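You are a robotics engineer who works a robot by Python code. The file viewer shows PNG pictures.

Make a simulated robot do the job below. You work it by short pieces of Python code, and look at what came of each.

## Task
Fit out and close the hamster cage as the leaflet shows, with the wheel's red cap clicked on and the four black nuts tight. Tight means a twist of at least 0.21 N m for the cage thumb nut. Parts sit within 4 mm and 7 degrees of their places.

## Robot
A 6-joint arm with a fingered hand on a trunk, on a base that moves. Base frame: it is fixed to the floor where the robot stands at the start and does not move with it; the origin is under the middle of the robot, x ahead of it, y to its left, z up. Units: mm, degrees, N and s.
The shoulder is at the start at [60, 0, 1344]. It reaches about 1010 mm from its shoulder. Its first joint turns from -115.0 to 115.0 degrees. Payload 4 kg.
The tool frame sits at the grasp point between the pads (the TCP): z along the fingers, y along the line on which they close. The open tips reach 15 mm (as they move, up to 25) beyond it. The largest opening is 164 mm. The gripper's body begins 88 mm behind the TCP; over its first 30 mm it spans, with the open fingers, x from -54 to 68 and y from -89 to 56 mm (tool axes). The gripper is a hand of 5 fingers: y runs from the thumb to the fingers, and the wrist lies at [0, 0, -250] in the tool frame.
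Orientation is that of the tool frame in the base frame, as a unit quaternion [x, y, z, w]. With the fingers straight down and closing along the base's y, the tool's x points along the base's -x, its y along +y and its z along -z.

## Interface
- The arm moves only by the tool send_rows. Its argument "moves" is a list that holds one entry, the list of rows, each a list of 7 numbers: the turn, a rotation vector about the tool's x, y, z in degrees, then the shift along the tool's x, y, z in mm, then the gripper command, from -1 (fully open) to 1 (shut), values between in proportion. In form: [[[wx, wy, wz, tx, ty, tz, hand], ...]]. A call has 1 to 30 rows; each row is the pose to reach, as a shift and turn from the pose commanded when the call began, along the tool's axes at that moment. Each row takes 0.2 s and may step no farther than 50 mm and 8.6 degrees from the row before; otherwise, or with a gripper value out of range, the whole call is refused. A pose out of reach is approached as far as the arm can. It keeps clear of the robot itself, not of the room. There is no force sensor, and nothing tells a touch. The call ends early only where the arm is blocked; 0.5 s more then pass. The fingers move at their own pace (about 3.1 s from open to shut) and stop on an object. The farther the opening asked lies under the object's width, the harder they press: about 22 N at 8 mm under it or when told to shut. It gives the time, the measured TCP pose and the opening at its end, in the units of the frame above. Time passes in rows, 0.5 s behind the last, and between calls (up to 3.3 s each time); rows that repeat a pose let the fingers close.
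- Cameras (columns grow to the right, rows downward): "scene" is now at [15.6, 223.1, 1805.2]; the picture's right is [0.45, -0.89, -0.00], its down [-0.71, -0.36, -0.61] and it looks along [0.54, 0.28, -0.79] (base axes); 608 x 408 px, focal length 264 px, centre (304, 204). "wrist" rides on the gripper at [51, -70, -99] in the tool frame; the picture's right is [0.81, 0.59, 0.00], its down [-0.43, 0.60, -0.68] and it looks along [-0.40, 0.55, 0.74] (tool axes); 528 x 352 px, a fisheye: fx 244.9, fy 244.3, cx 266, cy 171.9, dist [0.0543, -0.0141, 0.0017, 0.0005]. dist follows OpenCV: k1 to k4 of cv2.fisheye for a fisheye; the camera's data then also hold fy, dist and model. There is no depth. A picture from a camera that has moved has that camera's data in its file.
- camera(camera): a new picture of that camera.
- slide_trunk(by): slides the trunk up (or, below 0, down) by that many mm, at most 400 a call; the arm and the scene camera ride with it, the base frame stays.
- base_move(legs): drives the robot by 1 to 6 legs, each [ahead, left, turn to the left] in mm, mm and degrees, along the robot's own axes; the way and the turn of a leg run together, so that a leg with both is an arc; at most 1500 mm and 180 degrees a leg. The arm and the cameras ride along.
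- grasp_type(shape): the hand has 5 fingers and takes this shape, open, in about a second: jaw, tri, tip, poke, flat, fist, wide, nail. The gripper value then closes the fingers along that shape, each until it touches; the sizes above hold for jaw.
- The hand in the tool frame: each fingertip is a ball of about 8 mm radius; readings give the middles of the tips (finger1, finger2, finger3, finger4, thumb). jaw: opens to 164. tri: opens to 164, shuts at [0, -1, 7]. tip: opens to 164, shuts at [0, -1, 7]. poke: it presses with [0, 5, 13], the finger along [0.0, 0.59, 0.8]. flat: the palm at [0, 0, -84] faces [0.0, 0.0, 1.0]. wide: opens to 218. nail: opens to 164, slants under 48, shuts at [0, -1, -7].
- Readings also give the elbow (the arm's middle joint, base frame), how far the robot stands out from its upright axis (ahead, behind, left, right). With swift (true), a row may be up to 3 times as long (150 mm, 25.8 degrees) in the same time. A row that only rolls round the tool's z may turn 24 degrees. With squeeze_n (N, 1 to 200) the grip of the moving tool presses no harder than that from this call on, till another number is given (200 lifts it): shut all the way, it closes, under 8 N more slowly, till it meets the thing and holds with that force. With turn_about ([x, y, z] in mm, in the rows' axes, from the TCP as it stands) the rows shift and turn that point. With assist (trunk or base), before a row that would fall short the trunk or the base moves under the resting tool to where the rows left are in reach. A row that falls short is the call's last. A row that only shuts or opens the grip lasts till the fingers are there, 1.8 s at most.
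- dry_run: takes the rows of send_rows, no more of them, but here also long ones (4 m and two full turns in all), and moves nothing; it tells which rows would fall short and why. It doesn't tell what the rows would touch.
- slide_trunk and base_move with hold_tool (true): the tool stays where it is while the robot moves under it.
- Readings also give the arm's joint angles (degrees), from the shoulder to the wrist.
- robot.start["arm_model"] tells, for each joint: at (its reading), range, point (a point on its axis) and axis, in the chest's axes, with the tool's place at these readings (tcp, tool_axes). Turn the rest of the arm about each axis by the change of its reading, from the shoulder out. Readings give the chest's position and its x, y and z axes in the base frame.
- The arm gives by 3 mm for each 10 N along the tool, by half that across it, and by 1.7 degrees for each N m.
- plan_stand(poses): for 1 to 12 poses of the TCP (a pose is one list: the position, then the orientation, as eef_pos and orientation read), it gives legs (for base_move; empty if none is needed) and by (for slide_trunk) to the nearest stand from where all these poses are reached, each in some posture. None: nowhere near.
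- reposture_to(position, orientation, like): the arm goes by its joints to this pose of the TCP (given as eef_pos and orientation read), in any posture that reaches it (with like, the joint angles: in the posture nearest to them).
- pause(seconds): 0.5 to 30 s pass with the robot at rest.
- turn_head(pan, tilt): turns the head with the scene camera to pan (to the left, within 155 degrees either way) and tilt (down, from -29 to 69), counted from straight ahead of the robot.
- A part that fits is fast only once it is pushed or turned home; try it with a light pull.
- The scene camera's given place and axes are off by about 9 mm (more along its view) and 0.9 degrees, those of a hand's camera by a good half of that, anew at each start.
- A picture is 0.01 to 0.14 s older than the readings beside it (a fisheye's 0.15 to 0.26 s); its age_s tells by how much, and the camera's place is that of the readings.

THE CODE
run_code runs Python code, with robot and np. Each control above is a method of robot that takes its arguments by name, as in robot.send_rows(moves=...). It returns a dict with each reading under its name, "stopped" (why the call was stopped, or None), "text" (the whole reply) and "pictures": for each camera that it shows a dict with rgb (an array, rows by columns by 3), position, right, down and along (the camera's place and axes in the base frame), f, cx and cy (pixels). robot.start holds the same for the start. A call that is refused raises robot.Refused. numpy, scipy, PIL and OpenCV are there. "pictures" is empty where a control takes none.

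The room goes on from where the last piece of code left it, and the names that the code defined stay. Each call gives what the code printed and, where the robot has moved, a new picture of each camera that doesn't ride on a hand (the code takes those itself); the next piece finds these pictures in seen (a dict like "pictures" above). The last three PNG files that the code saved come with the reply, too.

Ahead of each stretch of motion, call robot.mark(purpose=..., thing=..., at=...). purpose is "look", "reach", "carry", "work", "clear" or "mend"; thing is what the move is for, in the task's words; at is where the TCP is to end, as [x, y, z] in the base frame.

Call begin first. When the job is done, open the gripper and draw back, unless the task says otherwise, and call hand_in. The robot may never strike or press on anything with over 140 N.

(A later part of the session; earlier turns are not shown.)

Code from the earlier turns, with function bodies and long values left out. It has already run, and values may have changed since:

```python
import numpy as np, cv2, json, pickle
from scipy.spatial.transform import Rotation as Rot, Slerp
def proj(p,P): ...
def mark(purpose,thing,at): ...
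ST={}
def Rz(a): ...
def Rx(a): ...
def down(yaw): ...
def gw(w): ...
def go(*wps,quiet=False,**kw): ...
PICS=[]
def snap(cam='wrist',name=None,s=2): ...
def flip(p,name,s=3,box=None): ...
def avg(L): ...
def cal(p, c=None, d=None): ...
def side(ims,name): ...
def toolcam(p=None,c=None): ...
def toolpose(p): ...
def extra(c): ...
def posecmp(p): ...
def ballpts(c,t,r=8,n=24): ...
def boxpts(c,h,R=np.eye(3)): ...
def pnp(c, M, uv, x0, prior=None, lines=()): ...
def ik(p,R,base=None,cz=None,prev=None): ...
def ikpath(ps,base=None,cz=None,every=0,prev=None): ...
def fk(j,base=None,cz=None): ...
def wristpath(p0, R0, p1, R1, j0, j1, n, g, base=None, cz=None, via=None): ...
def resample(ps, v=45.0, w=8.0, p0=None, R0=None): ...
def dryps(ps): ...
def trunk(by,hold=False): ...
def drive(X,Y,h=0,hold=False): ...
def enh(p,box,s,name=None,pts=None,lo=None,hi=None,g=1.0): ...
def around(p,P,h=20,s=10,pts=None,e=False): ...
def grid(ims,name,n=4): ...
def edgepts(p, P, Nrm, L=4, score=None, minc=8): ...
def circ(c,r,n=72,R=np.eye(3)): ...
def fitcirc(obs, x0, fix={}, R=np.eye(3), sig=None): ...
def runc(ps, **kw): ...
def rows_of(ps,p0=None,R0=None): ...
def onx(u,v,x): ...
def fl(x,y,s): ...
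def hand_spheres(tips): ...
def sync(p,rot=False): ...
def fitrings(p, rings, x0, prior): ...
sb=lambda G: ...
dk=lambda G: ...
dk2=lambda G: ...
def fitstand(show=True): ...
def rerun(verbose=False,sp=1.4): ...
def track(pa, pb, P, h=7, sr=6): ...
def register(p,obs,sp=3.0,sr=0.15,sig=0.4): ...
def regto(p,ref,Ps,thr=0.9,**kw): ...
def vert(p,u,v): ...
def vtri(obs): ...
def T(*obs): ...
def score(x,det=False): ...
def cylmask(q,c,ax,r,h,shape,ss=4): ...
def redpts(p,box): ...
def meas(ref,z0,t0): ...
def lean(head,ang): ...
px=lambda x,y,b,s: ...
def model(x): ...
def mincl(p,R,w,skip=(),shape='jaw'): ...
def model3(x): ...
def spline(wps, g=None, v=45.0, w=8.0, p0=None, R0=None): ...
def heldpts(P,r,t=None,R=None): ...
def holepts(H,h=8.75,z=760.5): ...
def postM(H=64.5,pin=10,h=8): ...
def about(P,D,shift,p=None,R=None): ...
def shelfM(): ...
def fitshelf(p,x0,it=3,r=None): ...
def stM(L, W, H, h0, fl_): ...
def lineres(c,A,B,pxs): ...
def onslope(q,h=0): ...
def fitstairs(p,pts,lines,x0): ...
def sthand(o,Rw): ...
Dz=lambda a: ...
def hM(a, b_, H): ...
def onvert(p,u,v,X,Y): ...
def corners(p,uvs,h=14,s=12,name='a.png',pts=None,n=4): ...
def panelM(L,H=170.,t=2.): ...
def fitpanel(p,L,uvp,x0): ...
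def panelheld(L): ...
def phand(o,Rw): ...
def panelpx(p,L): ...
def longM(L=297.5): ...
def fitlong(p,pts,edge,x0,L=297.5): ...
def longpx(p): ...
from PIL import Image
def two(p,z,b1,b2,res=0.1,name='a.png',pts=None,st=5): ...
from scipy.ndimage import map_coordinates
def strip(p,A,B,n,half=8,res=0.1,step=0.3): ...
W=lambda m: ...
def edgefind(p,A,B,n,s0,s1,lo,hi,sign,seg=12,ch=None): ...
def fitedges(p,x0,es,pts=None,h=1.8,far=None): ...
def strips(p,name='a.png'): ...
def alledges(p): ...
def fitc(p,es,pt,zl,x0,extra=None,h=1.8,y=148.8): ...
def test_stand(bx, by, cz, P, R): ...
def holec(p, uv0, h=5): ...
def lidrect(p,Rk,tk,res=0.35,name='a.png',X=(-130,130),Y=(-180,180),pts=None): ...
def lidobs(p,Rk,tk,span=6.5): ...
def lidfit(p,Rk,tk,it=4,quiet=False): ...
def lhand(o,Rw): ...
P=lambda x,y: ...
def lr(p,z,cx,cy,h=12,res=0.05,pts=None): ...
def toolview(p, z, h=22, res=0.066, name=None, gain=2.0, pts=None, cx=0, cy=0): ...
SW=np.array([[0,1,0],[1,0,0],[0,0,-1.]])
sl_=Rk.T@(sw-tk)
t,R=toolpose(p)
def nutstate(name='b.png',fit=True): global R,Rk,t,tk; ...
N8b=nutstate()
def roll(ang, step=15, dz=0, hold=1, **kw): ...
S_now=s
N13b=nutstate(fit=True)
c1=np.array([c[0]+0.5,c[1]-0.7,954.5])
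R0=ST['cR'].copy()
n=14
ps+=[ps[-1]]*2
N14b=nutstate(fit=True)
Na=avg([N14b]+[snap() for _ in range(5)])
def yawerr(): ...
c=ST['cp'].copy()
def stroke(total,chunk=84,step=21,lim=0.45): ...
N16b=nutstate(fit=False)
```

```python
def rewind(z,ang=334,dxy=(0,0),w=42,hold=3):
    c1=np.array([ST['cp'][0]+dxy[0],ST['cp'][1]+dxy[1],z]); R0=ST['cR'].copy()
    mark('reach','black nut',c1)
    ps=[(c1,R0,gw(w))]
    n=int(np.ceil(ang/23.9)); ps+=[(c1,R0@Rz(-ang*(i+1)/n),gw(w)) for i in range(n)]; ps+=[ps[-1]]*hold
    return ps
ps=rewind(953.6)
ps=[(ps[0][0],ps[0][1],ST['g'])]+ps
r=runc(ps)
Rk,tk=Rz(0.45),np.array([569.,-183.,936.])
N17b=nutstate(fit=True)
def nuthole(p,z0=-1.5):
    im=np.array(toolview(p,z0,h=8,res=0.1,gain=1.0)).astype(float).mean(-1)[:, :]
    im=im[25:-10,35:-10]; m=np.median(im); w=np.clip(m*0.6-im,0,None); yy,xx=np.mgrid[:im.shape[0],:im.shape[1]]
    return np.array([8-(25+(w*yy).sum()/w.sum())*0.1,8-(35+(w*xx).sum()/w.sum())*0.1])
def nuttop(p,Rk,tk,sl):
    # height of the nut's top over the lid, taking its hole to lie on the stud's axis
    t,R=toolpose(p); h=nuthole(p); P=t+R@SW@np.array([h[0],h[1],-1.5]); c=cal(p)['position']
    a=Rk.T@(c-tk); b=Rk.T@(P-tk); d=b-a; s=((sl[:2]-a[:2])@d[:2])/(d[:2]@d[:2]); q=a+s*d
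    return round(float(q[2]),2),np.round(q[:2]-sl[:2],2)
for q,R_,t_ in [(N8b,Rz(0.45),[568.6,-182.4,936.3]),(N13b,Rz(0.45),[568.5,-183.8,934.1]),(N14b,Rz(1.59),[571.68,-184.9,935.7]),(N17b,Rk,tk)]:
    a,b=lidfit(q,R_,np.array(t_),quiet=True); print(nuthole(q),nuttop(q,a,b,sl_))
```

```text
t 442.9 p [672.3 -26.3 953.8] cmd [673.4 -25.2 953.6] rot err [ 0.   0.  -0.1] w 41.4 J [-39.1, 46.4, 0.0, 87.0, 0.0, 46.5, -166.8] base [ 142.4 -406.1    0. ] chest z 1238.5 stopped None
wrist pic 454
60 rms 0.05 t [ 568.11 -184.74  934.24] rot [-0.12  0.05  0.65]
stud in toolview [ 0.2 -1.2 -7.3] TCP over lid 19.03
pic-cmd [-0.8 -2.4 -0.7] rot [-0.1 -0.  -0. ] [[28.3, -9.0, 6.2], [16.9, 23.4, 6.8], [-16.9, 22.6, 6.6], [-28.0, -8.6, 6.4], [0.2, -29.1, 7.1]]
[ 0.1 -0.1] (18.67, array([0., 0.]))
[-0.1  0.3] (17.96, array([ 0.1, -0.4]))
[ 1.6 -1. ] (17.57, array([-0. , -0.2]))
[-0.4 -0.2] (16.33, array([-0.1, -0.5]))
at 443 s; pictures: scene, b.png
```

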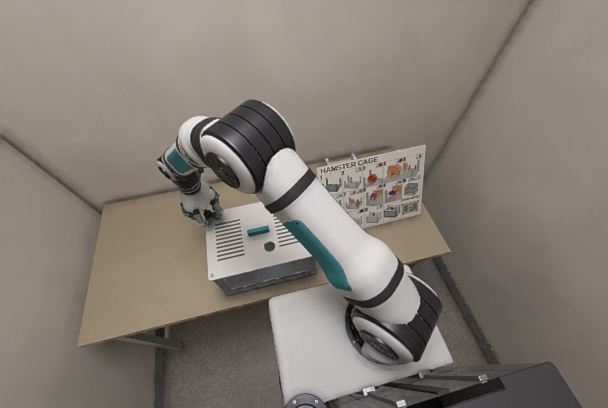

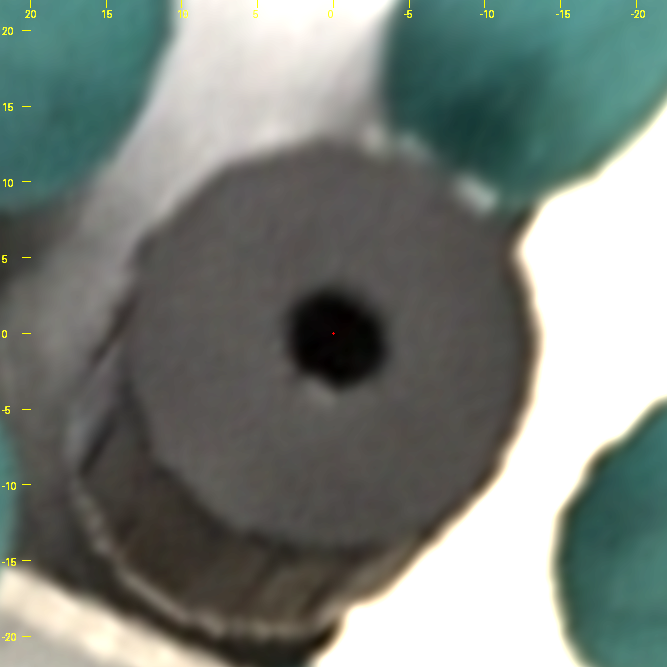

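```python
c=ST['cp'].copy(); d=R@SW@np.array([0.2,-1.0,0]); d[2]=0
r=go({'p':c+d*0.6+np.array([0,0,-1.2]),'g':1.0},{'hold':1})
mark('work','black nut',ST['cp'])
stroke(334,chunk=112,step=22.4,lim=0.4)
N18b=nutstate(fit=False)
```

```text
t 444.0 p [672.3 -25.9 954.1] cmd [673.  -24.7 952.4] rot err [ 0.   0.  -0.1] w 26.6 J [-39.1, 46.5, 0.0, 86.8, 0.1, 46.6, -166.8] base [ 142.4 -406.1    0. ] chest z 1238.5 stopped None
t 445.7 p [675.  -23.6 951.9] cmd [673.  -24.7 952.4] rot err [ 0.1 -0.1 -0.2] w 24.1 J [-39.1, 46.7, 0.0, 86.6, -0.1, 46.4, -54.5] base [ 142.4 -406.1    0. ] chest z 1239.4 stopped None
  done 112 lag -0.21 finger twist 0.8
t 447.2 p [675.2 -25.1 951.5] cmd [673.  -24.7 952.4] rot err [-0.1 -0.1 -0.4] w 24.1 J [-39.1, 46.6, 0.0, 86.7, -0.3, 46.5, 58.0] base [ 142.5 -406.2    0. ] chest z 1238.1 stopped None
  done 224 lag -0.43 finger twist 0.8
t 449.0 p [673.9 -26.2 951.9] cmd [673.  -24.7 952.4] rot err [-0.   0.2  0.2] w 22.7 J [-39.0, 46.6, 0.0, 86.8, 0.3, 46.6, 166.7] base [ 142.4 -406.1    0. ] chest z 1239.1 stopped None
  done 334 lag 0.18 finger twist 0.4
wrist pic 455
pic-cmd [ 0.5 -1.7 -0.3] rot [0.  0.2 0.2] [[16.5, -6.1, 3.4], [9.0, 13.6, 5.4], [-9.0, 10.8, 5.9], [-14.8, -4.3, 6.4], [-0.1, -16.6, 4.8]]
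at 449 s; pictures: scene, b.png
```

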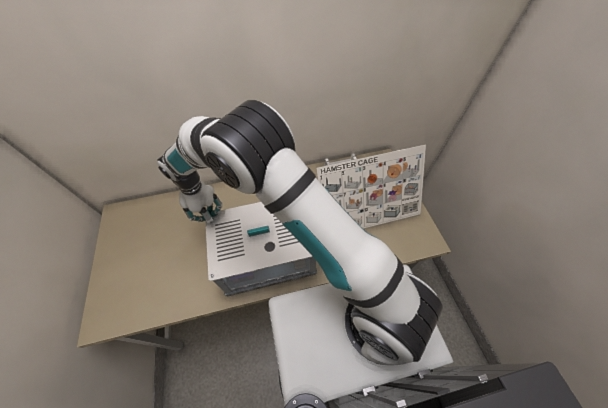

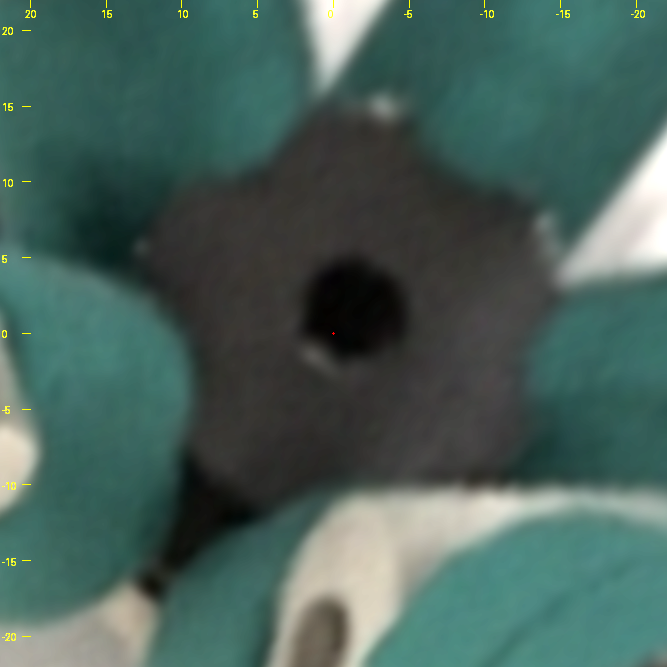

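```python
flip(N18b,'a.png',2)
side([enh(N16b,(200,110,335,215),4),enh(N18b,(200,110,335,215),4)],'c.png')
for q in (N16b,N18b):
    a,b=lidfit(q,Rz(0.2),np.array([568.,-183.5,935.])); t_,R_=toolpose(q); print(nuthole(q),nuttop(q,a,b,sl_),SW.T@R_.T@(a@sl_+b-t_),(a.T@(t_-b))[2], q['age_s'])
```

```text
73 rms 0.4 t [ 569.23 -184.58  935.24] rot [0.06 0.03 0.51]
[ 1.2 -0.4] (16.9, array([ 0.2, -0.7])) [ 0.  -0.4 -5.6] 17.320275874182663 0.217
74 rms 0.45 t [ 568.84 -184.06  936.8 ] rot [0.01 0.03 0.59]
[ 1.6 -1.2] (15.44, array([ 0.1, -0.4])) [ 0.2 -0.7 -3.5] 15.292426261129842 0.191
at 449 s; pictures: a.png, c.png
```

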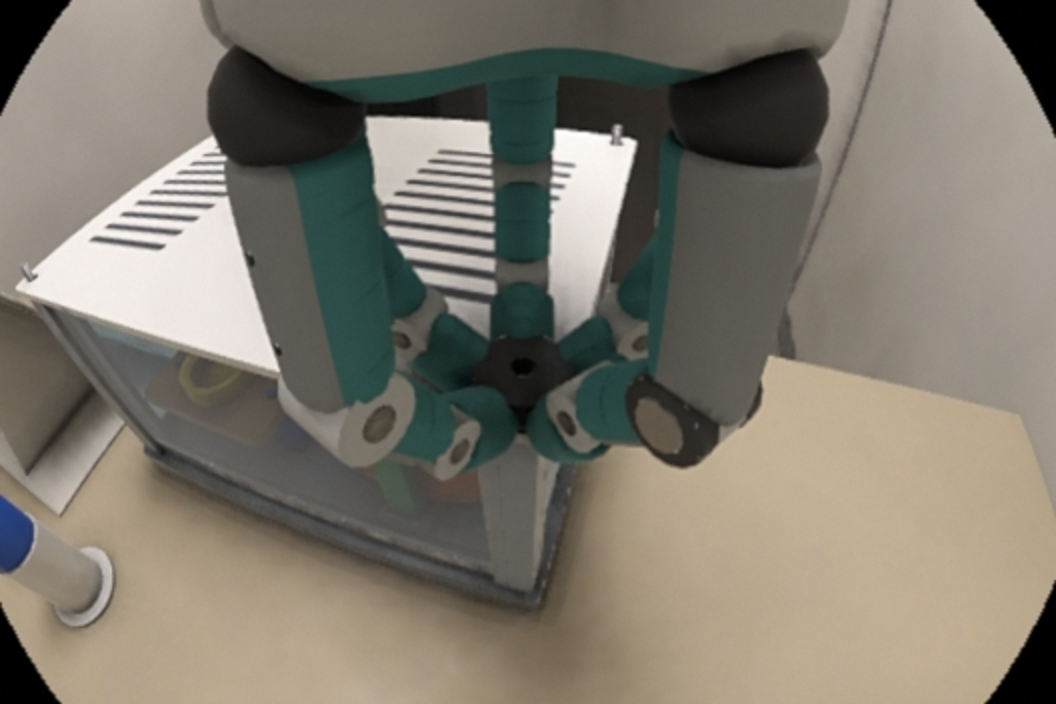

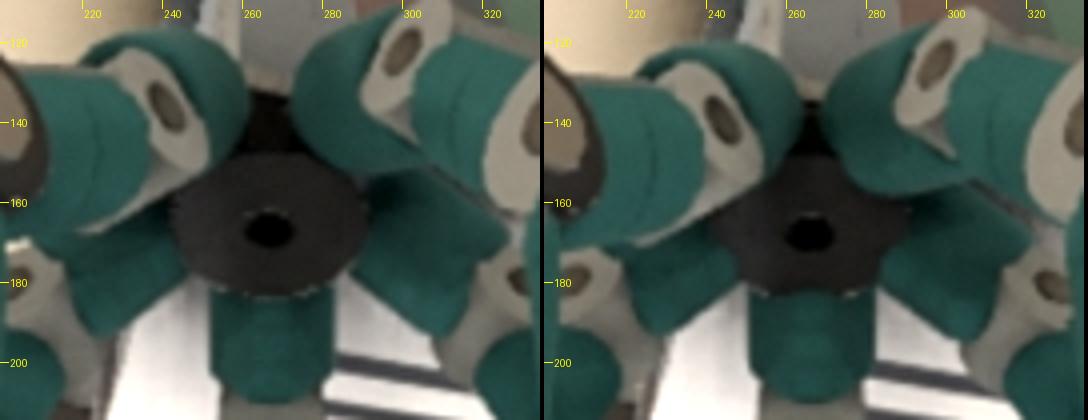

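```python
ps=rewind(953.0,hold=2); ps=[(ps[0][0],ps[0][1],ST['g'])]+ps
r=runc(ps)
Rk,tk=Rz(0.8),np.array([569.,-184.,935.5])
N19b=nutstate(fit=True); print(nuttop(N19b,Rk,tk,sl_))
```

```text
t 454.1 p [673.5 -25.8 952.8] cmd [673.  -24.7 953. ] rot err [ 0.3 -0.1 -0.1] w 43.2 J [-39.1, 46.4, 0.0, 86.9, 0.3, 46.3, -167.0] base [ 142.4 -406.1    0. ] chest z 1239.2 stopped None
wrist pic 456
61 rms 0.16 t [ 568.98 -185.27  934.61] rot [ 0.4  -0.17  0.5 ]
stud in toolview [ 0.9  1.6 -4.8] TCP over lid 16.55
pic-cmd [ 0.2 -1.  -0.4] rot [ 0.1 -0.1 -0.1] [[27.8, -8.4, 5.9], [17.0, 23.4, 6.3], [-17.2, 22.8, 6.1], [-27.0, -9.4, 6.3], [0.1, -28.6, 6.1]]
(16.12, array([0.2, 1.5]))
at 454 s; pictures: scene, b.png
```

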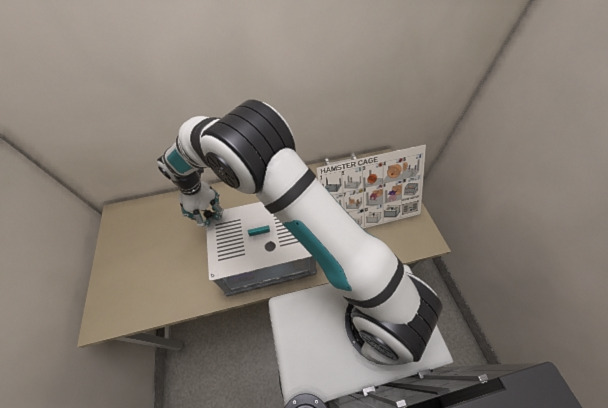

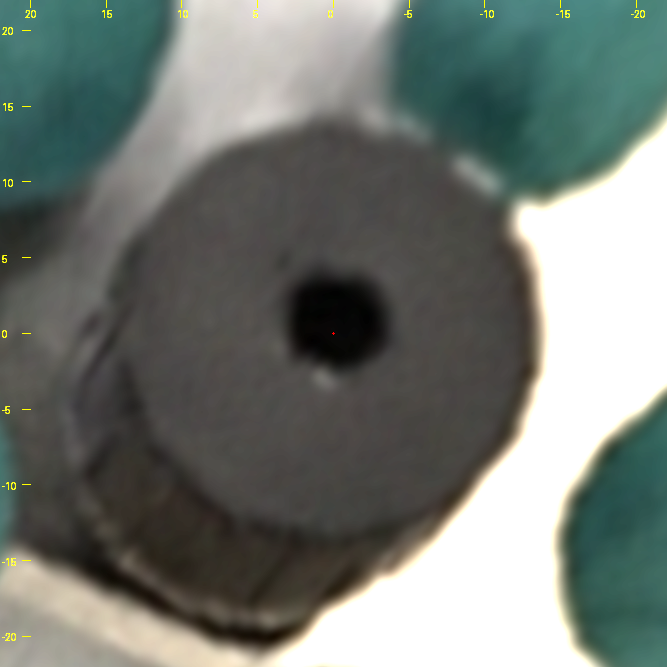

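```python
r=go({'g':1.0},{'hold':3})
N20b=nutstate(fit=False,name=None); im0=toolview(N20b,-1.5,res=0.1)
mark('work','black nut',ST['cp'])
done=stroke(100,chunk=50,step=12.5,lim=0.4)
N21b=nutstate(fit=False,name=None); side([im0,toolview(N21b,-1.5,res=0.1)],'a.png')
```

```text
t 456.4 p [673.1 -25.2 951.6] cmd [673.  -24.7 953. ] rot err [ 0.3 -0.1 -0.3] w 26.0 J [-39.1, 46.5, 0.0, 86.9, 0.3, 46.2, -167.1] base [ 142.4 -406.1    0. ] chest z 1238.9 stopped None
wrist pic 457
pic-cmd [ 0.6 -0.9 -0.2] rot [ 0.3 -0.  -0.1] [[18.3, -6.3, 4.9], [10.7, 15.9, 6.0], [-9.6, 13.5, 5.8], [-16.2, -6.0, 6.1], [-0.3, -20.1, 5.8]]
t 457.6 p [674.  -24.  952.6] cmd [673.  -24.7 953. ] rot err [ 0.4 -0.1  0.1] w 26.4 J [-39.1, 46.6, 0.0, 86.8, 0.4, 46.3, -117.3] base [ 142.5 -406.1    0. ] chest z 1238.9 stopped None
  done 50 lag 0.1 finger twist -0.9
t 459.2 p [674.6 -24.1 952.4] cmd [673.  -24.7 953. ] rot err [ 0.3 -0.2 -0. ] w 26.5 J [-39.1, 46.5, 0.0, 86.9, 0.3, 46.1, -67.1] base [ 142.5 -406.2    0. ] chest z 1238.6 stopped None
  done 100 lag -0.01 finger twist 3.3
wrist pic 458
pic-cmd [ 2.5 -0.5 -2.9] rot [ 0.3 -0.2  0. ] [[17.0, -3.3, 2.5], [8.0, 14.3, 4.7], [-10.2, 12.8, 5.1], [-15.7, -5.2, 4.9], [0.0, -18.2, 4.8]]
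at 459 s; pictures: scene, a.png
```

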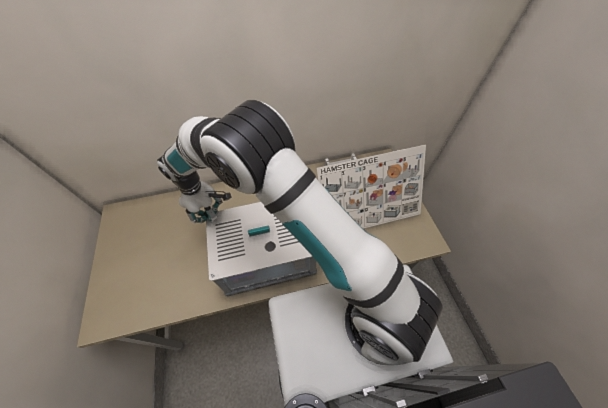

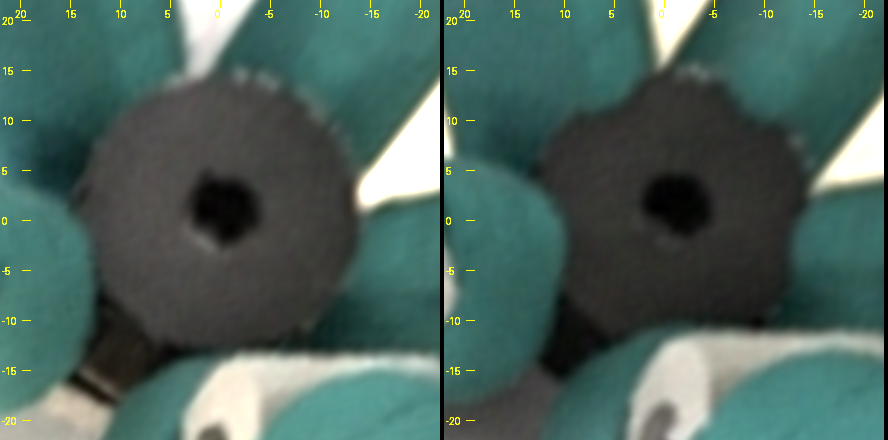

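```python
c=ST['cp'].copy()
r=go({'g':gw(42)},{'p':c+np.array([0,0,1.3])},{'hold':1})
Ka=avg([snap() for _ in range(8)])
def unwrap(p,ctr,ztop,r=13.3,h=(1,-12),res=0.5):
    # side of the nut against world angle (deg)
    c=cal(p)['position']; a0=np.degrees(np.arctan2(c[1]-ctr[1],c[0]-ctr[0]))
    ang=np.arange(a0-75,a0+75,0.2); zs=np.arange(h[0],h[1],-0.06)
    P=np.stack(np.broadcast_arrays(ctr[0]+r*np.cos(np.radians(ang))[None],ctr[1]+r*np.sin(np.radians(ang))[None],ztop+zs[:,None]),-1)
    uv=proj(cal(p),P.reshape(-1,3)).reshape(len(zs),len(ang),2)
    im=map_coordinates(p['rgb'].astype(float).mean(-1),[uv[...,1],uv[...,0]],order=3)
    return ang,im
def nutctr(p,zt):
    t,R=toolpose(p); h=nuthole(p); P=t+R@SW@np.array([h[0],h[1],-1.5]); c=cal(p)['position']; return c+(P-c)*(zt-c[2])/(P[2]-c[2])
def showun(p,zt=None):
    t,R=toolpose(p); zt=t[2]-2 if zt is None else zt
    ctr=nutctr(p,zt); ang,im=unwrap(p,ctr,zt)
    from PIL import ImageDraw
    m=np.median(im[40:160]); I=Image.fromarray(np.clip((im-m)*8+110,0,255).astype(np.uint8)).convert('RGB'); d=ImageDraw.Draw(I)
    for a in range(-360,720,10):
        if ang[0]<a<ang[-1]: x=(a-ang[0])/0.2; d.line([(x,0),(x,8)],fill=(255,255,0)); d.text((x+2,8),str(a%360),fill=(255,255,0))
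    return I
grid([showun(Na,950.8+2.5),showun(Ka)],'a.png',1) if False else None
I=[showun(Ka),showun(N19b),showun(N17b),showun(Na)]
Image.fromarray(np.vstack([np.array(i)[:,:750] for i in I])).save('a.png')
toolview(Ka,-2,name='b.png',gain=2.5);
```

```text
t 461.2 p [673.5 -25.8 953.9] cmd [673.  -24.7 954.3] rot err [ 0.1 -0.   0.2] w 42.5 J [-39.0, 46.3, 0.0, 86.8, 0.3, 46.6, -67.2] base [ 142.4 -406.1    0. ] chest z 1238.3 stopped None
wrist pic 459
wrist pic 460
wrist pic 461
wrist pic 462
wrist pic 463
wrist pic 464
wrist pic 465
wrist pic 466
at 461 s; pictures: scene, a.png, b.png
```

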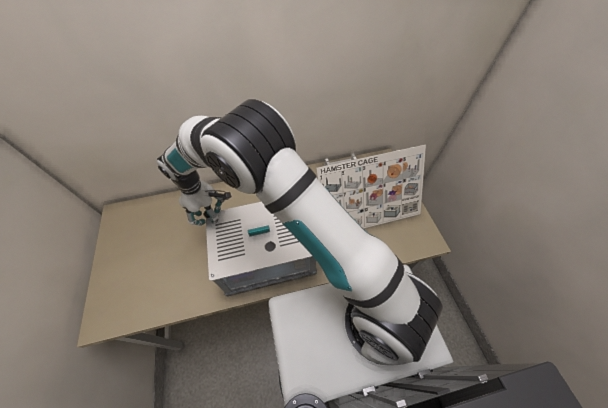

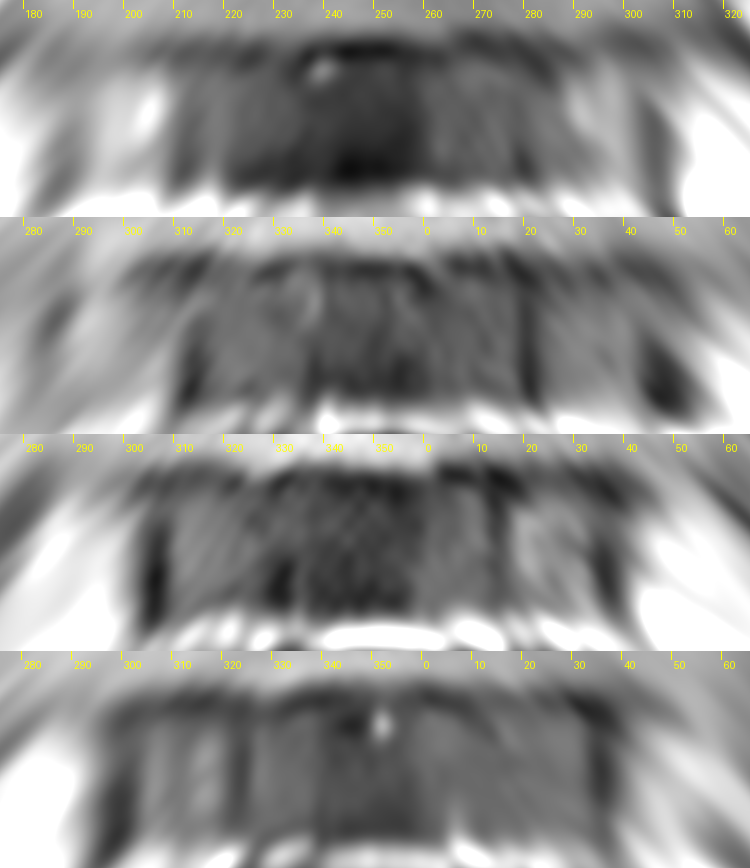

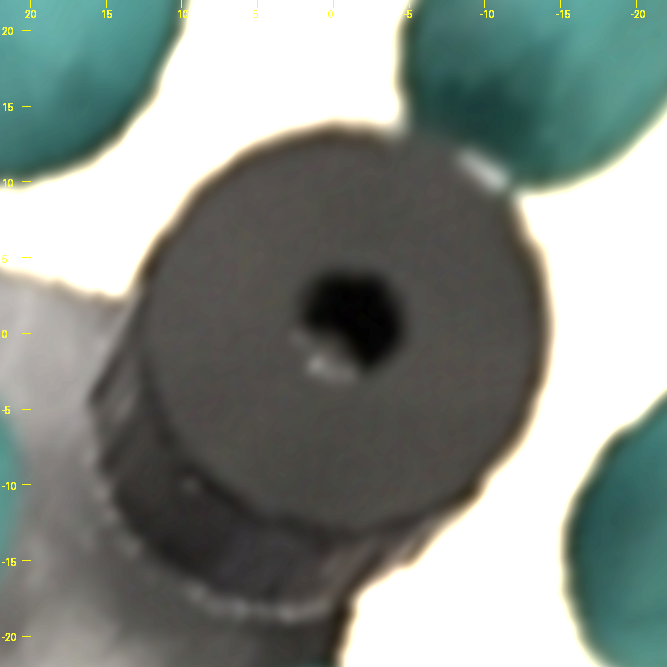

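```python
r=go({'g':1.0},{'hold':2})
ims=[toolview(snap(),-1.5,res=0.13)]
mark('work','black nut',ST['cp'])
for i in range(2):
    stroke(56,chunk=56,step=14,lim=0.4); p=nutstate(fit=False,name=None); ims.append(toolview(p,-1.5,res=0.13))
side(ims,'a.png')
```

```text
t 463.1 p [674.3 -25.9 954.1] cmd [673.  -24.7 954.3] rot err [ 0.2 -0.1  0.2] w 22.3 J [-39.0, 46.4, 0.0, 86.9, 0.3, 46.5, -67.2] base [ 142.4 -406.1    0. ] chest z 1238.3 stopped None
wrist pic 467
t 464.6 p [675.2 -23.9 952.4] cmd [673.  -24.7 954.3] rot err [-0.2 -0.2 -0.2] w 22.3 J [-39.2, 46.5, 0.0, 86.6, -0.2, 46.6, -10.2] base [ 142.5 -406.2    0. ] chest z 1238.3 stopped None
  done 56 lag -0.23 finger twist -1.5
wrist pic 468
pic-cmd [ 0.4 -1.  -0.2] rot [-0.2 -0.1 -0.2] [[16.7, -5.6, 5.2], [11.3, 14.9, 6.5], [-11.3, 16.1, 6.8], [-18.7, -4.2, 6.3], [0.2, -18.8, 5.9]]
t 465.8 p [675.2 -24.9 953.3] cmd [673.  -24.7 954.3] rot err [-0.1 -0.1 -0.3] w 22.7 J [-39.2, 46.6, 0.0, 86.5, -0.2, 46.7, 45.7] base [ 142.4 -406.1    0. ] chest z 1237.7 stopped None
  done 56 lag -0.32 finger twist -0.4
wrist pic 469
pic-cmd [ 2.7 -1.5 -0.4] rot [-0.2 -0.1 -0.3] [[15.9, -5.0, 4.4], [11.3, 14.3, 5.8], [-11.3, 16.1, 6.8], [-18.7, -6.2, 6.1], [0.1, -18.5, 5.7]]
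at 466 s; pictures: scene, a.png
```

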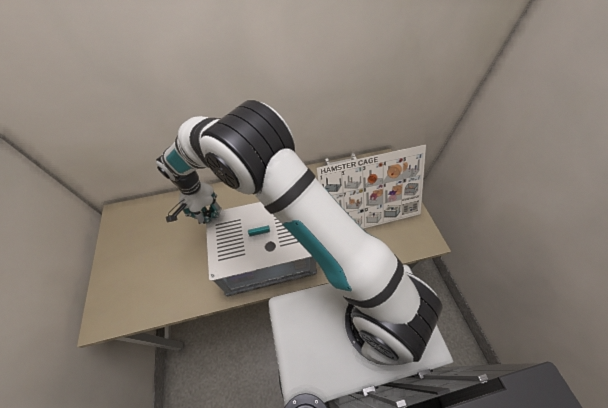

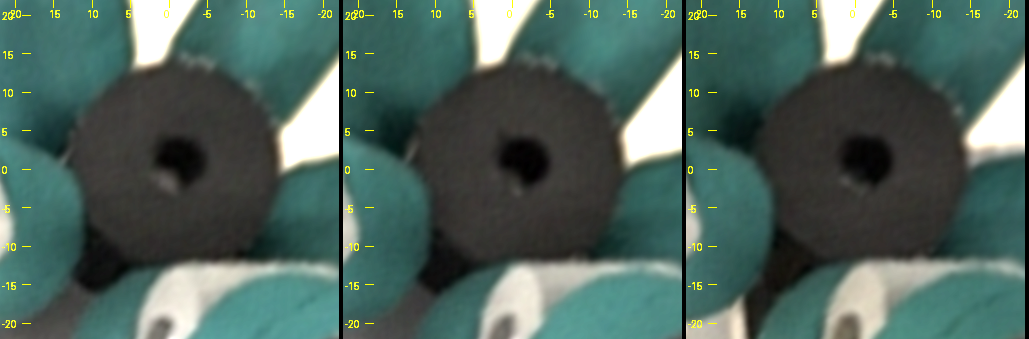

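```python
ims=[]
for i in range(2):
    stroke(61,chunk=61,step=15.3,lim=0.4); p=nutstate(fit=False,name=None); ims.append(toolview(p,-1.5,res=0.1))
    if np.degrees(Rot.from_matrix(ST['R']@ST['cR'].T).as_rotvec())[2]>0.4: break
side(ims,'a.png')
a,b=lidfit(p,Rz(0.3),np.array([568.5,-184,935.5])); t_,R_=toolpose(p); print(nuttop(p,a,b,sl_),(a.T@(t_-b))[2])
```

```text
t 467.1 p [675.9 -25.1 952.8] cmd [673.  -24.7 954.3] rot err [-0.1 -0.1 -0.1] w 22.7 J [-39.2, 46.6, 0.0, 86.5, -0.2, 46.7, 106.5] base [ 142.5 -406.2    0. ] chest z 1237.7 stopped None
  done 61 lag -0.1 finger twist -1.5
wrist pic 470
pic-cmd [ 1.7 -1.4 -0.8] rot [-0.2 -0.  -0.2] [[16.7, -6.0, 4.6], [11.3, 14.3, 5.8], [-11.3, 16.1, 6.8], [-17.6, -4.8, 6.4], [0.1, -18.5, 5.7]]
t 468.6 p [675.9 -24.4 953.9] cmd [673.  -24.7 954.3] rot err [-0.2 -0.1 -0.3] w 22.7 J [-39.2, 46.5, 0.0, 86.8, -0.3, 46.6, 167.8] base [ 142.5 -406.2    0. ] chest z 1237.8 stopped None
  done 61 lag -0.28 finger twist -1.0
wrist pic 471
pic-cmd [ 1.3 -0.9 -0.6] rot [-0.2 -0.  -0.5] [[17.1, -5.6, 5.7], [11.2, 14.4, 6.1], [-10.3, 15.0, 5.6], [-18.1, -5.7, 5.7], [-0.4, -19.8, 6.1]]
31 rms 0.54 t [ 580.  -180.7  948.7] rot [-10.66   0.27  12.68]
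(4.7, array([ -4., -26.])) 31.972987379761584
at 469 s; pictures: scene, a.png
```

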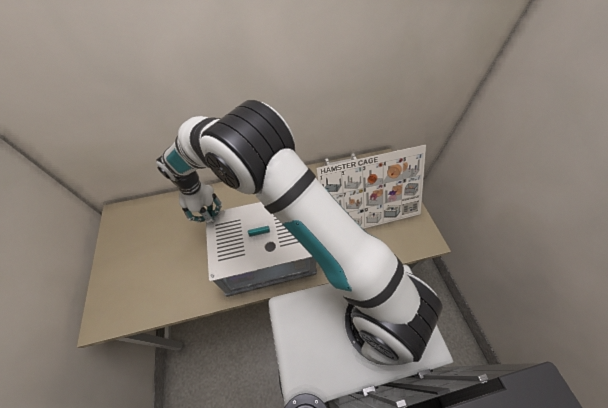

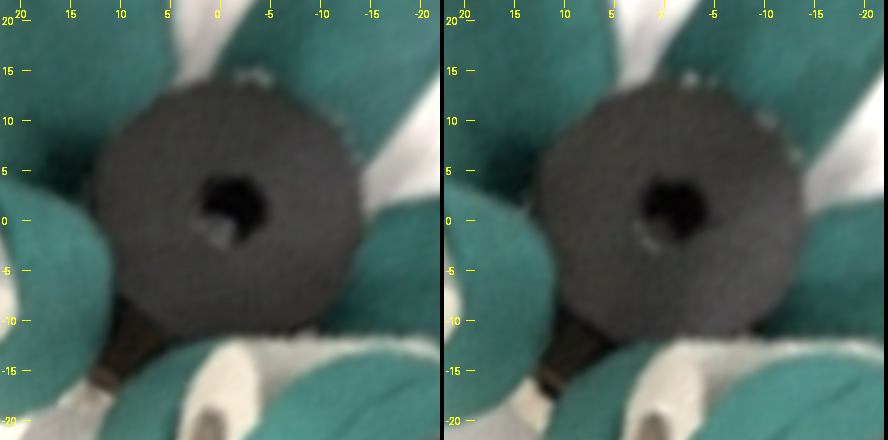

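```python
N22b=p
s=snap('scene'); side([enh(S_now,(195,180,335,305),4),enh(s,(195,180,335,305),4)],'a.png')
def lidsearch(p,stud,sl,yaws=(0.45,),z=935.6):
    best=None
    for yw in yaws:
        R0=Rz(yw); t0=np.array([stud[0],stud[1],z])-R0@np.array([sl[0],sl[1],0]); n=len(lidobs(p,R0,t0,span=5.5))
        if best is None or n>best[0]: best=(n,yw,R0,t0)
    print('start yaw',best[1],best[0]); return lidfit(p,best[2],best[3])
a,b=lidsearch(N22b,(673.5,-26),sl_,np.arange(-4,4,0.25)); t_,R_=toolpose(N22b); print(nuttop(N22b,a,b,sl_),(a.T@(t_-b))[2],N22b['age_s'])
flip(N22b,'b.png',2)
```

```text
scene pic 472
start yaw -0.5 35
76 rms 0.27 t [ 567.74 -184.54  937.11] rot [0.02 0.14 0.29]
(14.98, array([-0.3,  1.1])) 16.79108452958963 0.204
at 469 s; pictures: a.png, b.png
```

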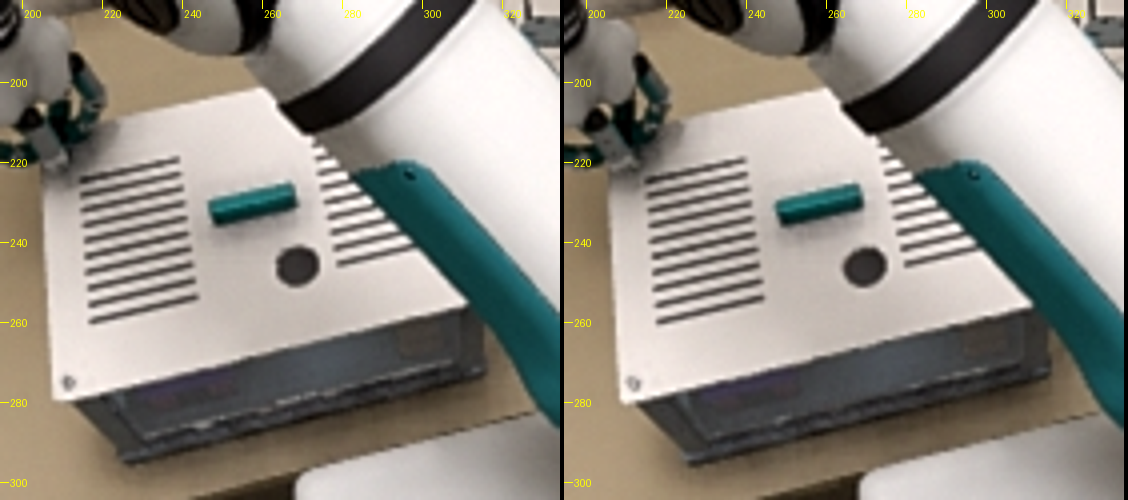

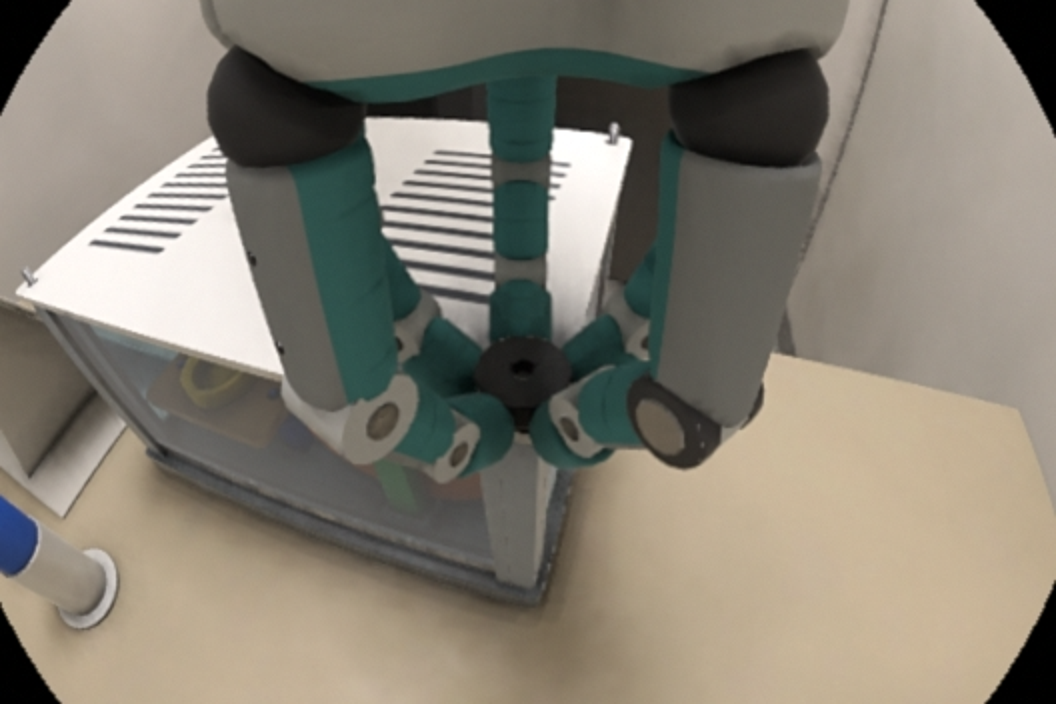

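```python
ps=rewind(953.6,hold=3); ps=[(ps[0][0],ps[0][1],ST['g'])]+ps
r=runc(ps)
Kb=avg([snap() for _ in range(6)])
a,b=lidsearch(Kb,(673.5,-26),sl_,np.arange(-1,3,0.25)); t_,R_=toolpose(Kb); print(nuttop(Kb,a,b,sl_),(a.T@(t_-b))[2],Kb.get('age_s'))
I=[showun(Kb),showun(Ka),showun(N19b)]
Image.fromarray(np.vstack([np.array(i)[:,:750] for i in I])).save('a.png')
side([toolview(q,-2,gain=2.2,res=0.13,cx=-4) for q in (N17b,N19b,Kb)],'b.png')
```

```text
t 473.6 p [673.2 -25.3 952.8] cmd [673.  -24.7 953.6] rot err [-0.  -0.2  0.2] w 40.8 J [-39.1, 46.4, 0.0, 86.8, 0.1, 46.6, -167.1] base [ 142.4 -406.1    0. ] chest z 1238.8 stopped None
wrist pic 473
wrist pic 474
wrist pic 475
wrist pic 476
wrist pic 477
wrist pic 478
start yaw 0.0 48
62 rms 0.25 t [ 569.01 -184.78  936.72] rot [0.04 0.06 0.33]
(15.68, array([0.2, 1.4])) 17.801096202060638 0.193
at 474 s; pictures: scene, a.png, b.png
```

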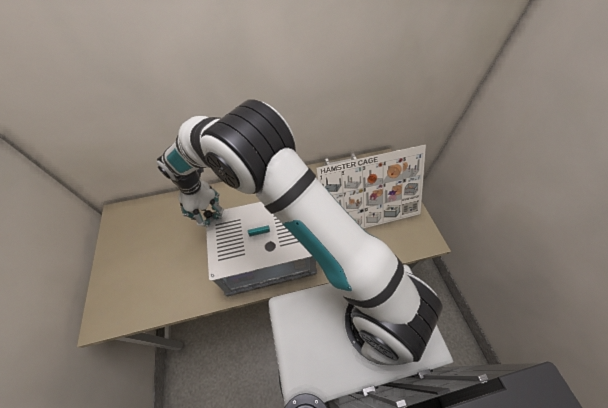

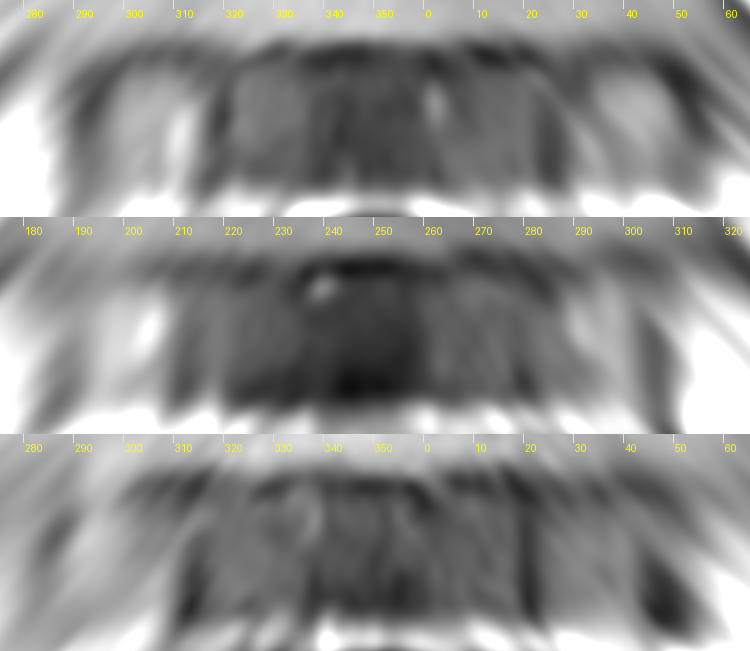

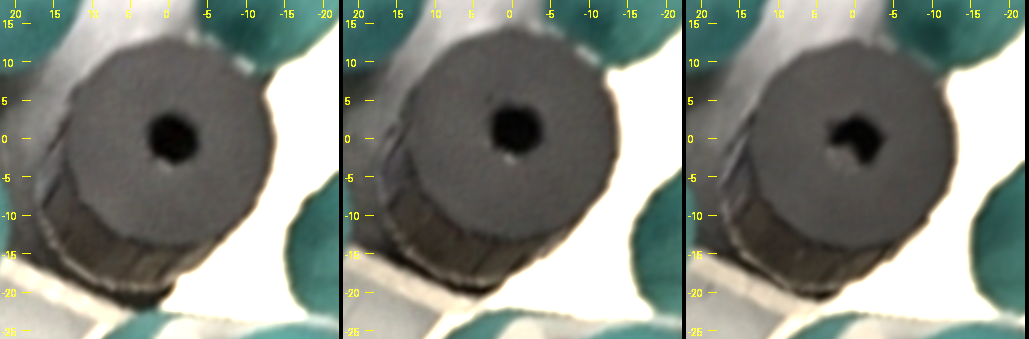

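```python
r=go({'g':1.0},{'hold':2})
ims=[toolview(snap(),-1.5,res=0.13)]
mark('work','black nut',ST['cp'])
def lag(): return np.degrees(Rot.from_matrix(ST['R']@ST['cR'].T).as_rotvec())[2]
for i in range(2):
    stroke(79,chunk=79,step=16,lim=0.4); p=nutstate(fit=False,name=None); ims.append(toolview(p,-1.5,res=0.13))
    if lag()>0.4: break
side(ims,'a.png')
```

```text
t 475.2 p [674.5 -25.3 954.2] cmd [673.  -24.7 953.6] rot err [ 0.1 -0.1 -0. ] w 21.5 J [-39.1, 46.4, 0.0, 86.8, 0.0, 46.4, -166.9] base [ 142.5 -406.2    0. ] chest z 1238.7 stopped None
wrist pic 479
t 476.7 p [674.1 -25.3 954. ] cmd [673.  -24.7 953.6] rot err [-0.2  0.  -0. ] w 21.5 J [-39.1, 46.5, 0.0, 86.6, 0.0, 46.7, -87.7] base [ 142.4 -406.1    0. ] chest z 1238.7 stopped None
  done 79 lag -0.04 finger twist 0.8
wrist pic 480
pic-cmd [ 2.5 -1.   0.4] rot [-0.1 -0.1 -0.2] [[18.7, -5.8, 5.9], [11.0, 14.4, 8.1], [-11.8, 14.6, 6.0], [-18.7, -6.6, 5.5], [0.1, -19.0, 6.0]]
t 478.4 p [674.5 -25.  953.8] cmd [673.  -24.7 953.6] rot err [-0.1 -0.1  0.5] w 21.9 J [-39.1, 46.6, 0.0, 86.5, -0.1, 46.7, -9.2] base [ 142.5 -406.2    0. ] chest z 1238.7 stopped None
  done 79 lag 0.51 finger twist -3.2
wrist pic 481
pic-cmd [ 3.9 -1.6  0.1] rot [-0.1 -0.1  0.4] [[17.2, -6.3, 5.8], [11.7, 13.3, 6.8], [-10.1, 15.9, 5.4], [-17.7, -4.0, 6.0], [0.1, -19.0, 6.0]]
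at 478 s; pictures: scene, a.png
```

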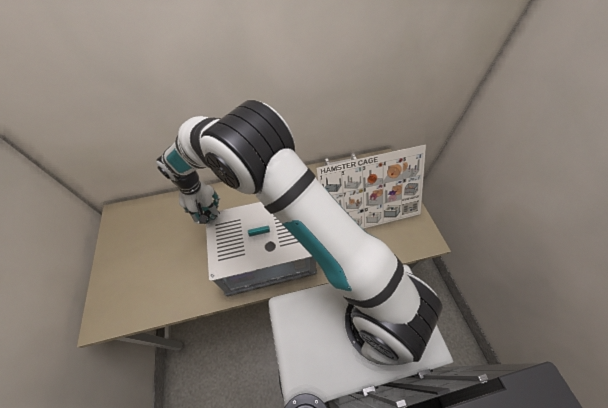

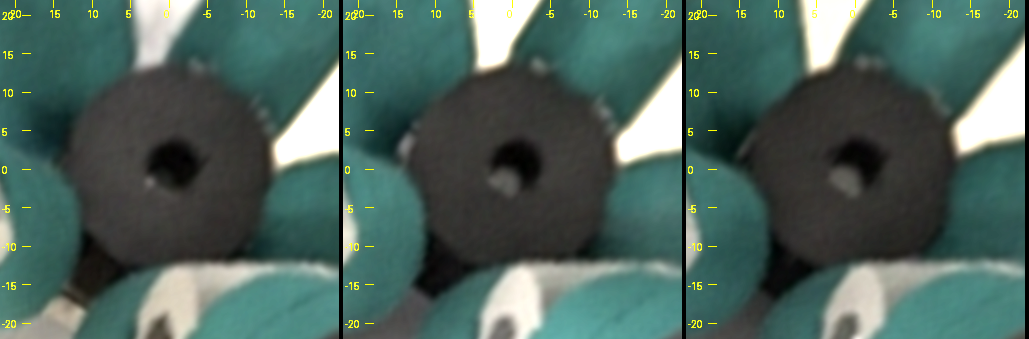

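```python
def imgyaw(p,stud,sl,cR):
    a,b=lidsearch(p,stud,sl,np.arange(-2,3,0.25)); t_,R_=toolpose(p)
    Rrel=a.T@R_  # hand in lid frame
    e=np.degrees(Rot.from_matrix(Rrel@cR.T).as_rotvec())[2]; return round(e,2)
# pics 468 (free, cmd yaw?), 481 now
print(len(PICS))
cR481=ST['cR'].copy(); y_now=np.degrees(Rot.from_matrix(cR481@down(0).T).as_rotvec())[2]; print(y_now)
print('free',imgyaw(PICS[468],(673.5,-26),sl_,down(y_now+158-156)))
print('free',imgyaw(PICS[469],(673.5,-26),sl_,down(y_now+158-212)))
print('free',imgyaw(PICS[480],(673.5,-26),sl_,down(y_now+79)))
print('now',imgyaw(PICS[481],(673.5,-26),sl_,cR481))
stroke(20,chunk=20,step=7,lim=9); p=nutstate(fit=False,name=None); ims.append(toolview(p,-1.5,res=0.13)); side(ims[1:],'a.png')
print('now',imgyaw(p,(673.5,-26),sl_,ST['cR']))
```

```text
482
48.0
start yaw 0.0 17
17 rms 0.03 t [ 568.69 -183.83  940.79] rot [-1.11  0.85 -0.04]
free -0.21
start yaw 0.0 88
106 rms 0.48 t [ 569.46 -184.96  937.21] rot [-0.07 -0.13 -0.39]
free 0.1
start yaw -1.25 56
53 rms 0.06 t [ 568.49 -182.28  937.78] rot [-0.1  -0.13 -0.39]
free 0.18
start yaw 2.75 9
16 rms 0.04 t [ 572.9  -184.79  939.19] rot [-0.89  0.36  0.42]
now 0.01
t 479.9 p [675.  -22.9 952.4] cmd [673.  -24.7 953.6] rot err [-0.2  0.1  0.1] w 21.1 J [-39.2, 46.7, 0.0, 86.5, 0.0, 46.8, 11.3] base [ 142.4 -406.     0. ] chest z 1238.5 stopped None
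  done 20 lag 0.06 finger twist 13.1
wrist pic 482
pic-cmd [ 0.9 -0.1 -0.8] rot [-0.2  0.   0.1] [[15.4, 0.4, 4.8], [5.0, 14.3, 5.1], [-14.1, 10.8, 4.7], [-16.4, -9.9, 5.4], [-0.1, -17.3, 5.4]]
start yaw 1.5 36
33 rms 0.15 t [ 571.17 -185.73  937.51] rot [-0.04  0.55  0.54]
now -0.45
at 480 s; pictures: scene, a.png
```

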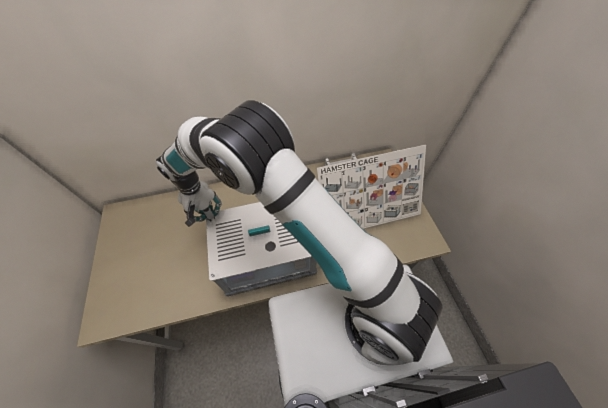

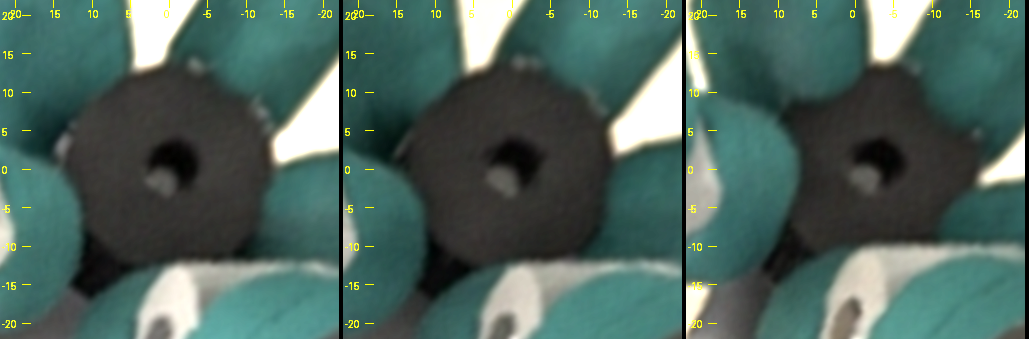

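```python
r=go({'g':gw(42)},{'hold':1})
Kc=avg([snap() for _ in range(8)])
I=[showun(Kc),showun(Kb)]
Image.fromarray(np.vstack([np.array(i)[:,:750] for i in I])).save('a.png')
toolview(Kc,-2,name='b.png',gain=2.5); print(lag())
```

```text
t 481.6 p [673.6 -24.8 953.4] cmd [673.  -24.7 953.6] rot err [ 0.   0.  -0.1] w 42.3 J [-39.1, 46.6, 0.0, 86.6, 0.1, 46.8, 11.3] base [ 142.5 -406.2    0. ] chest z 1238.9 stopped None
wrist pic 483
wrist pic 484
wrist pic 485
wrist pic 486
wrist pic 487
wrist pic 488
wrist pic 489
wrist pic 490
-0.05178565415038644
at 482 s; pictures: scene, a.png, b.png
```

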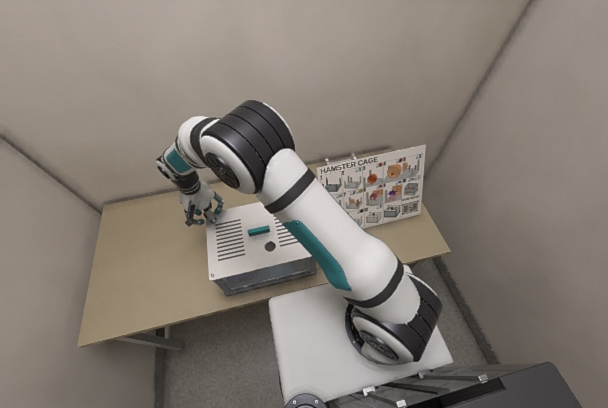

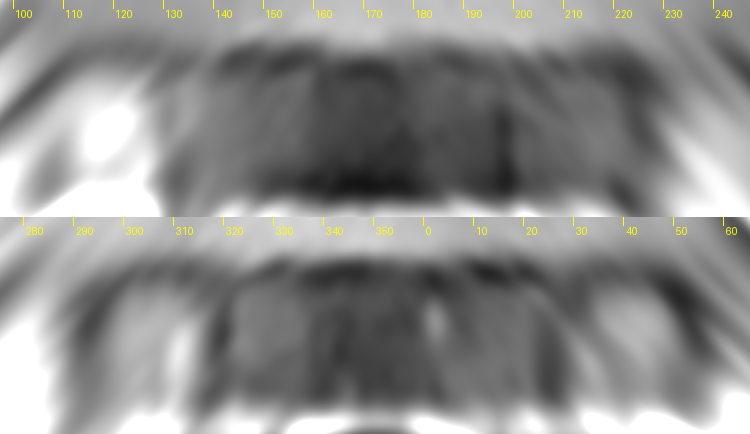

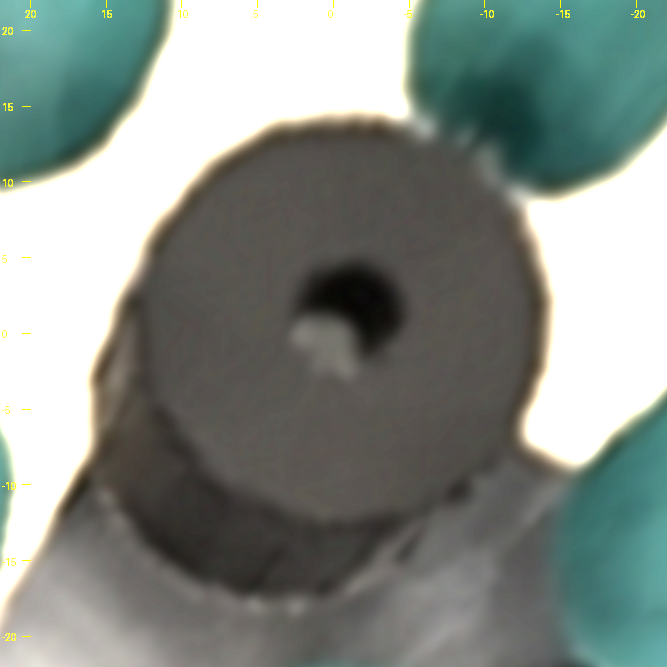

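```python
r=go({'g':1.0},{'hold':2})
def fing():
    F=np.array(ST['r']['fingertips']); ang=np.degrees(np.arctan2(F[:,1],F[:,0])); dv=(ang-np.array([-18,54,126,198,270])+180)%360-180
    return np.round(dv,0),np.round(np.hypot(F[:,0],F[:,1]).mean(),1)
p0=snap(); ims=[toolview(p0,-1.5,res=0.17)]; seq=[(p0,ST['cR'].copy())]; print(fing(),lag())
mark('work','black nut',ST['cp'])
for i in range(3):
    roll(4,step=4,hold=1,quiet=True); p=snap(); seq.append((p,ST['cR'].copy())); ims.append(toolview(p,-1.5,res=0.17))
    print(fing(),'lag',round(lag(),2),round(np.degrees(Rot.from_matrix(toolpose(p)[1]@ST['cR'].T).as_rotvec())[2],2),ST['r']['joint angles'][-1])
side(ims,'a.png'); flip(p,'b.png',2)
```

```text
t 483.8 p [673.5 -24.5 951.8] cmd [673.  -24.7 953.6] rot err [ 0.   0.  -0.1] w 23.8 J [-39.1, 46.5, 0.0, 86.7, 0.1, 46.6, 11.2] base [ 142.4 -406.1    0. ] chest z 1238.9 stopped None
wrist pic 491
(array([ 3.,  2.,  2., -0., -2.]), np.float64(18.9)) -0.05178565415038644
wrist pic 492
(array([-4., -1., -1., -0., -2.]), np.float64(18.9)) lag 0.22 0.38 14.9
wrist pic 493
(array([-4., -1., -3., -1., -2.]), np.float64(19.1)) lag 0.49 0.56 18.7
wrist pic 494
(array([ 1., -3., -2., -0., -2.]), np.float64(19.1)) lag 0.37 0.38 22.8
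at 486 s; pictures: scene, a.png, b.png
```

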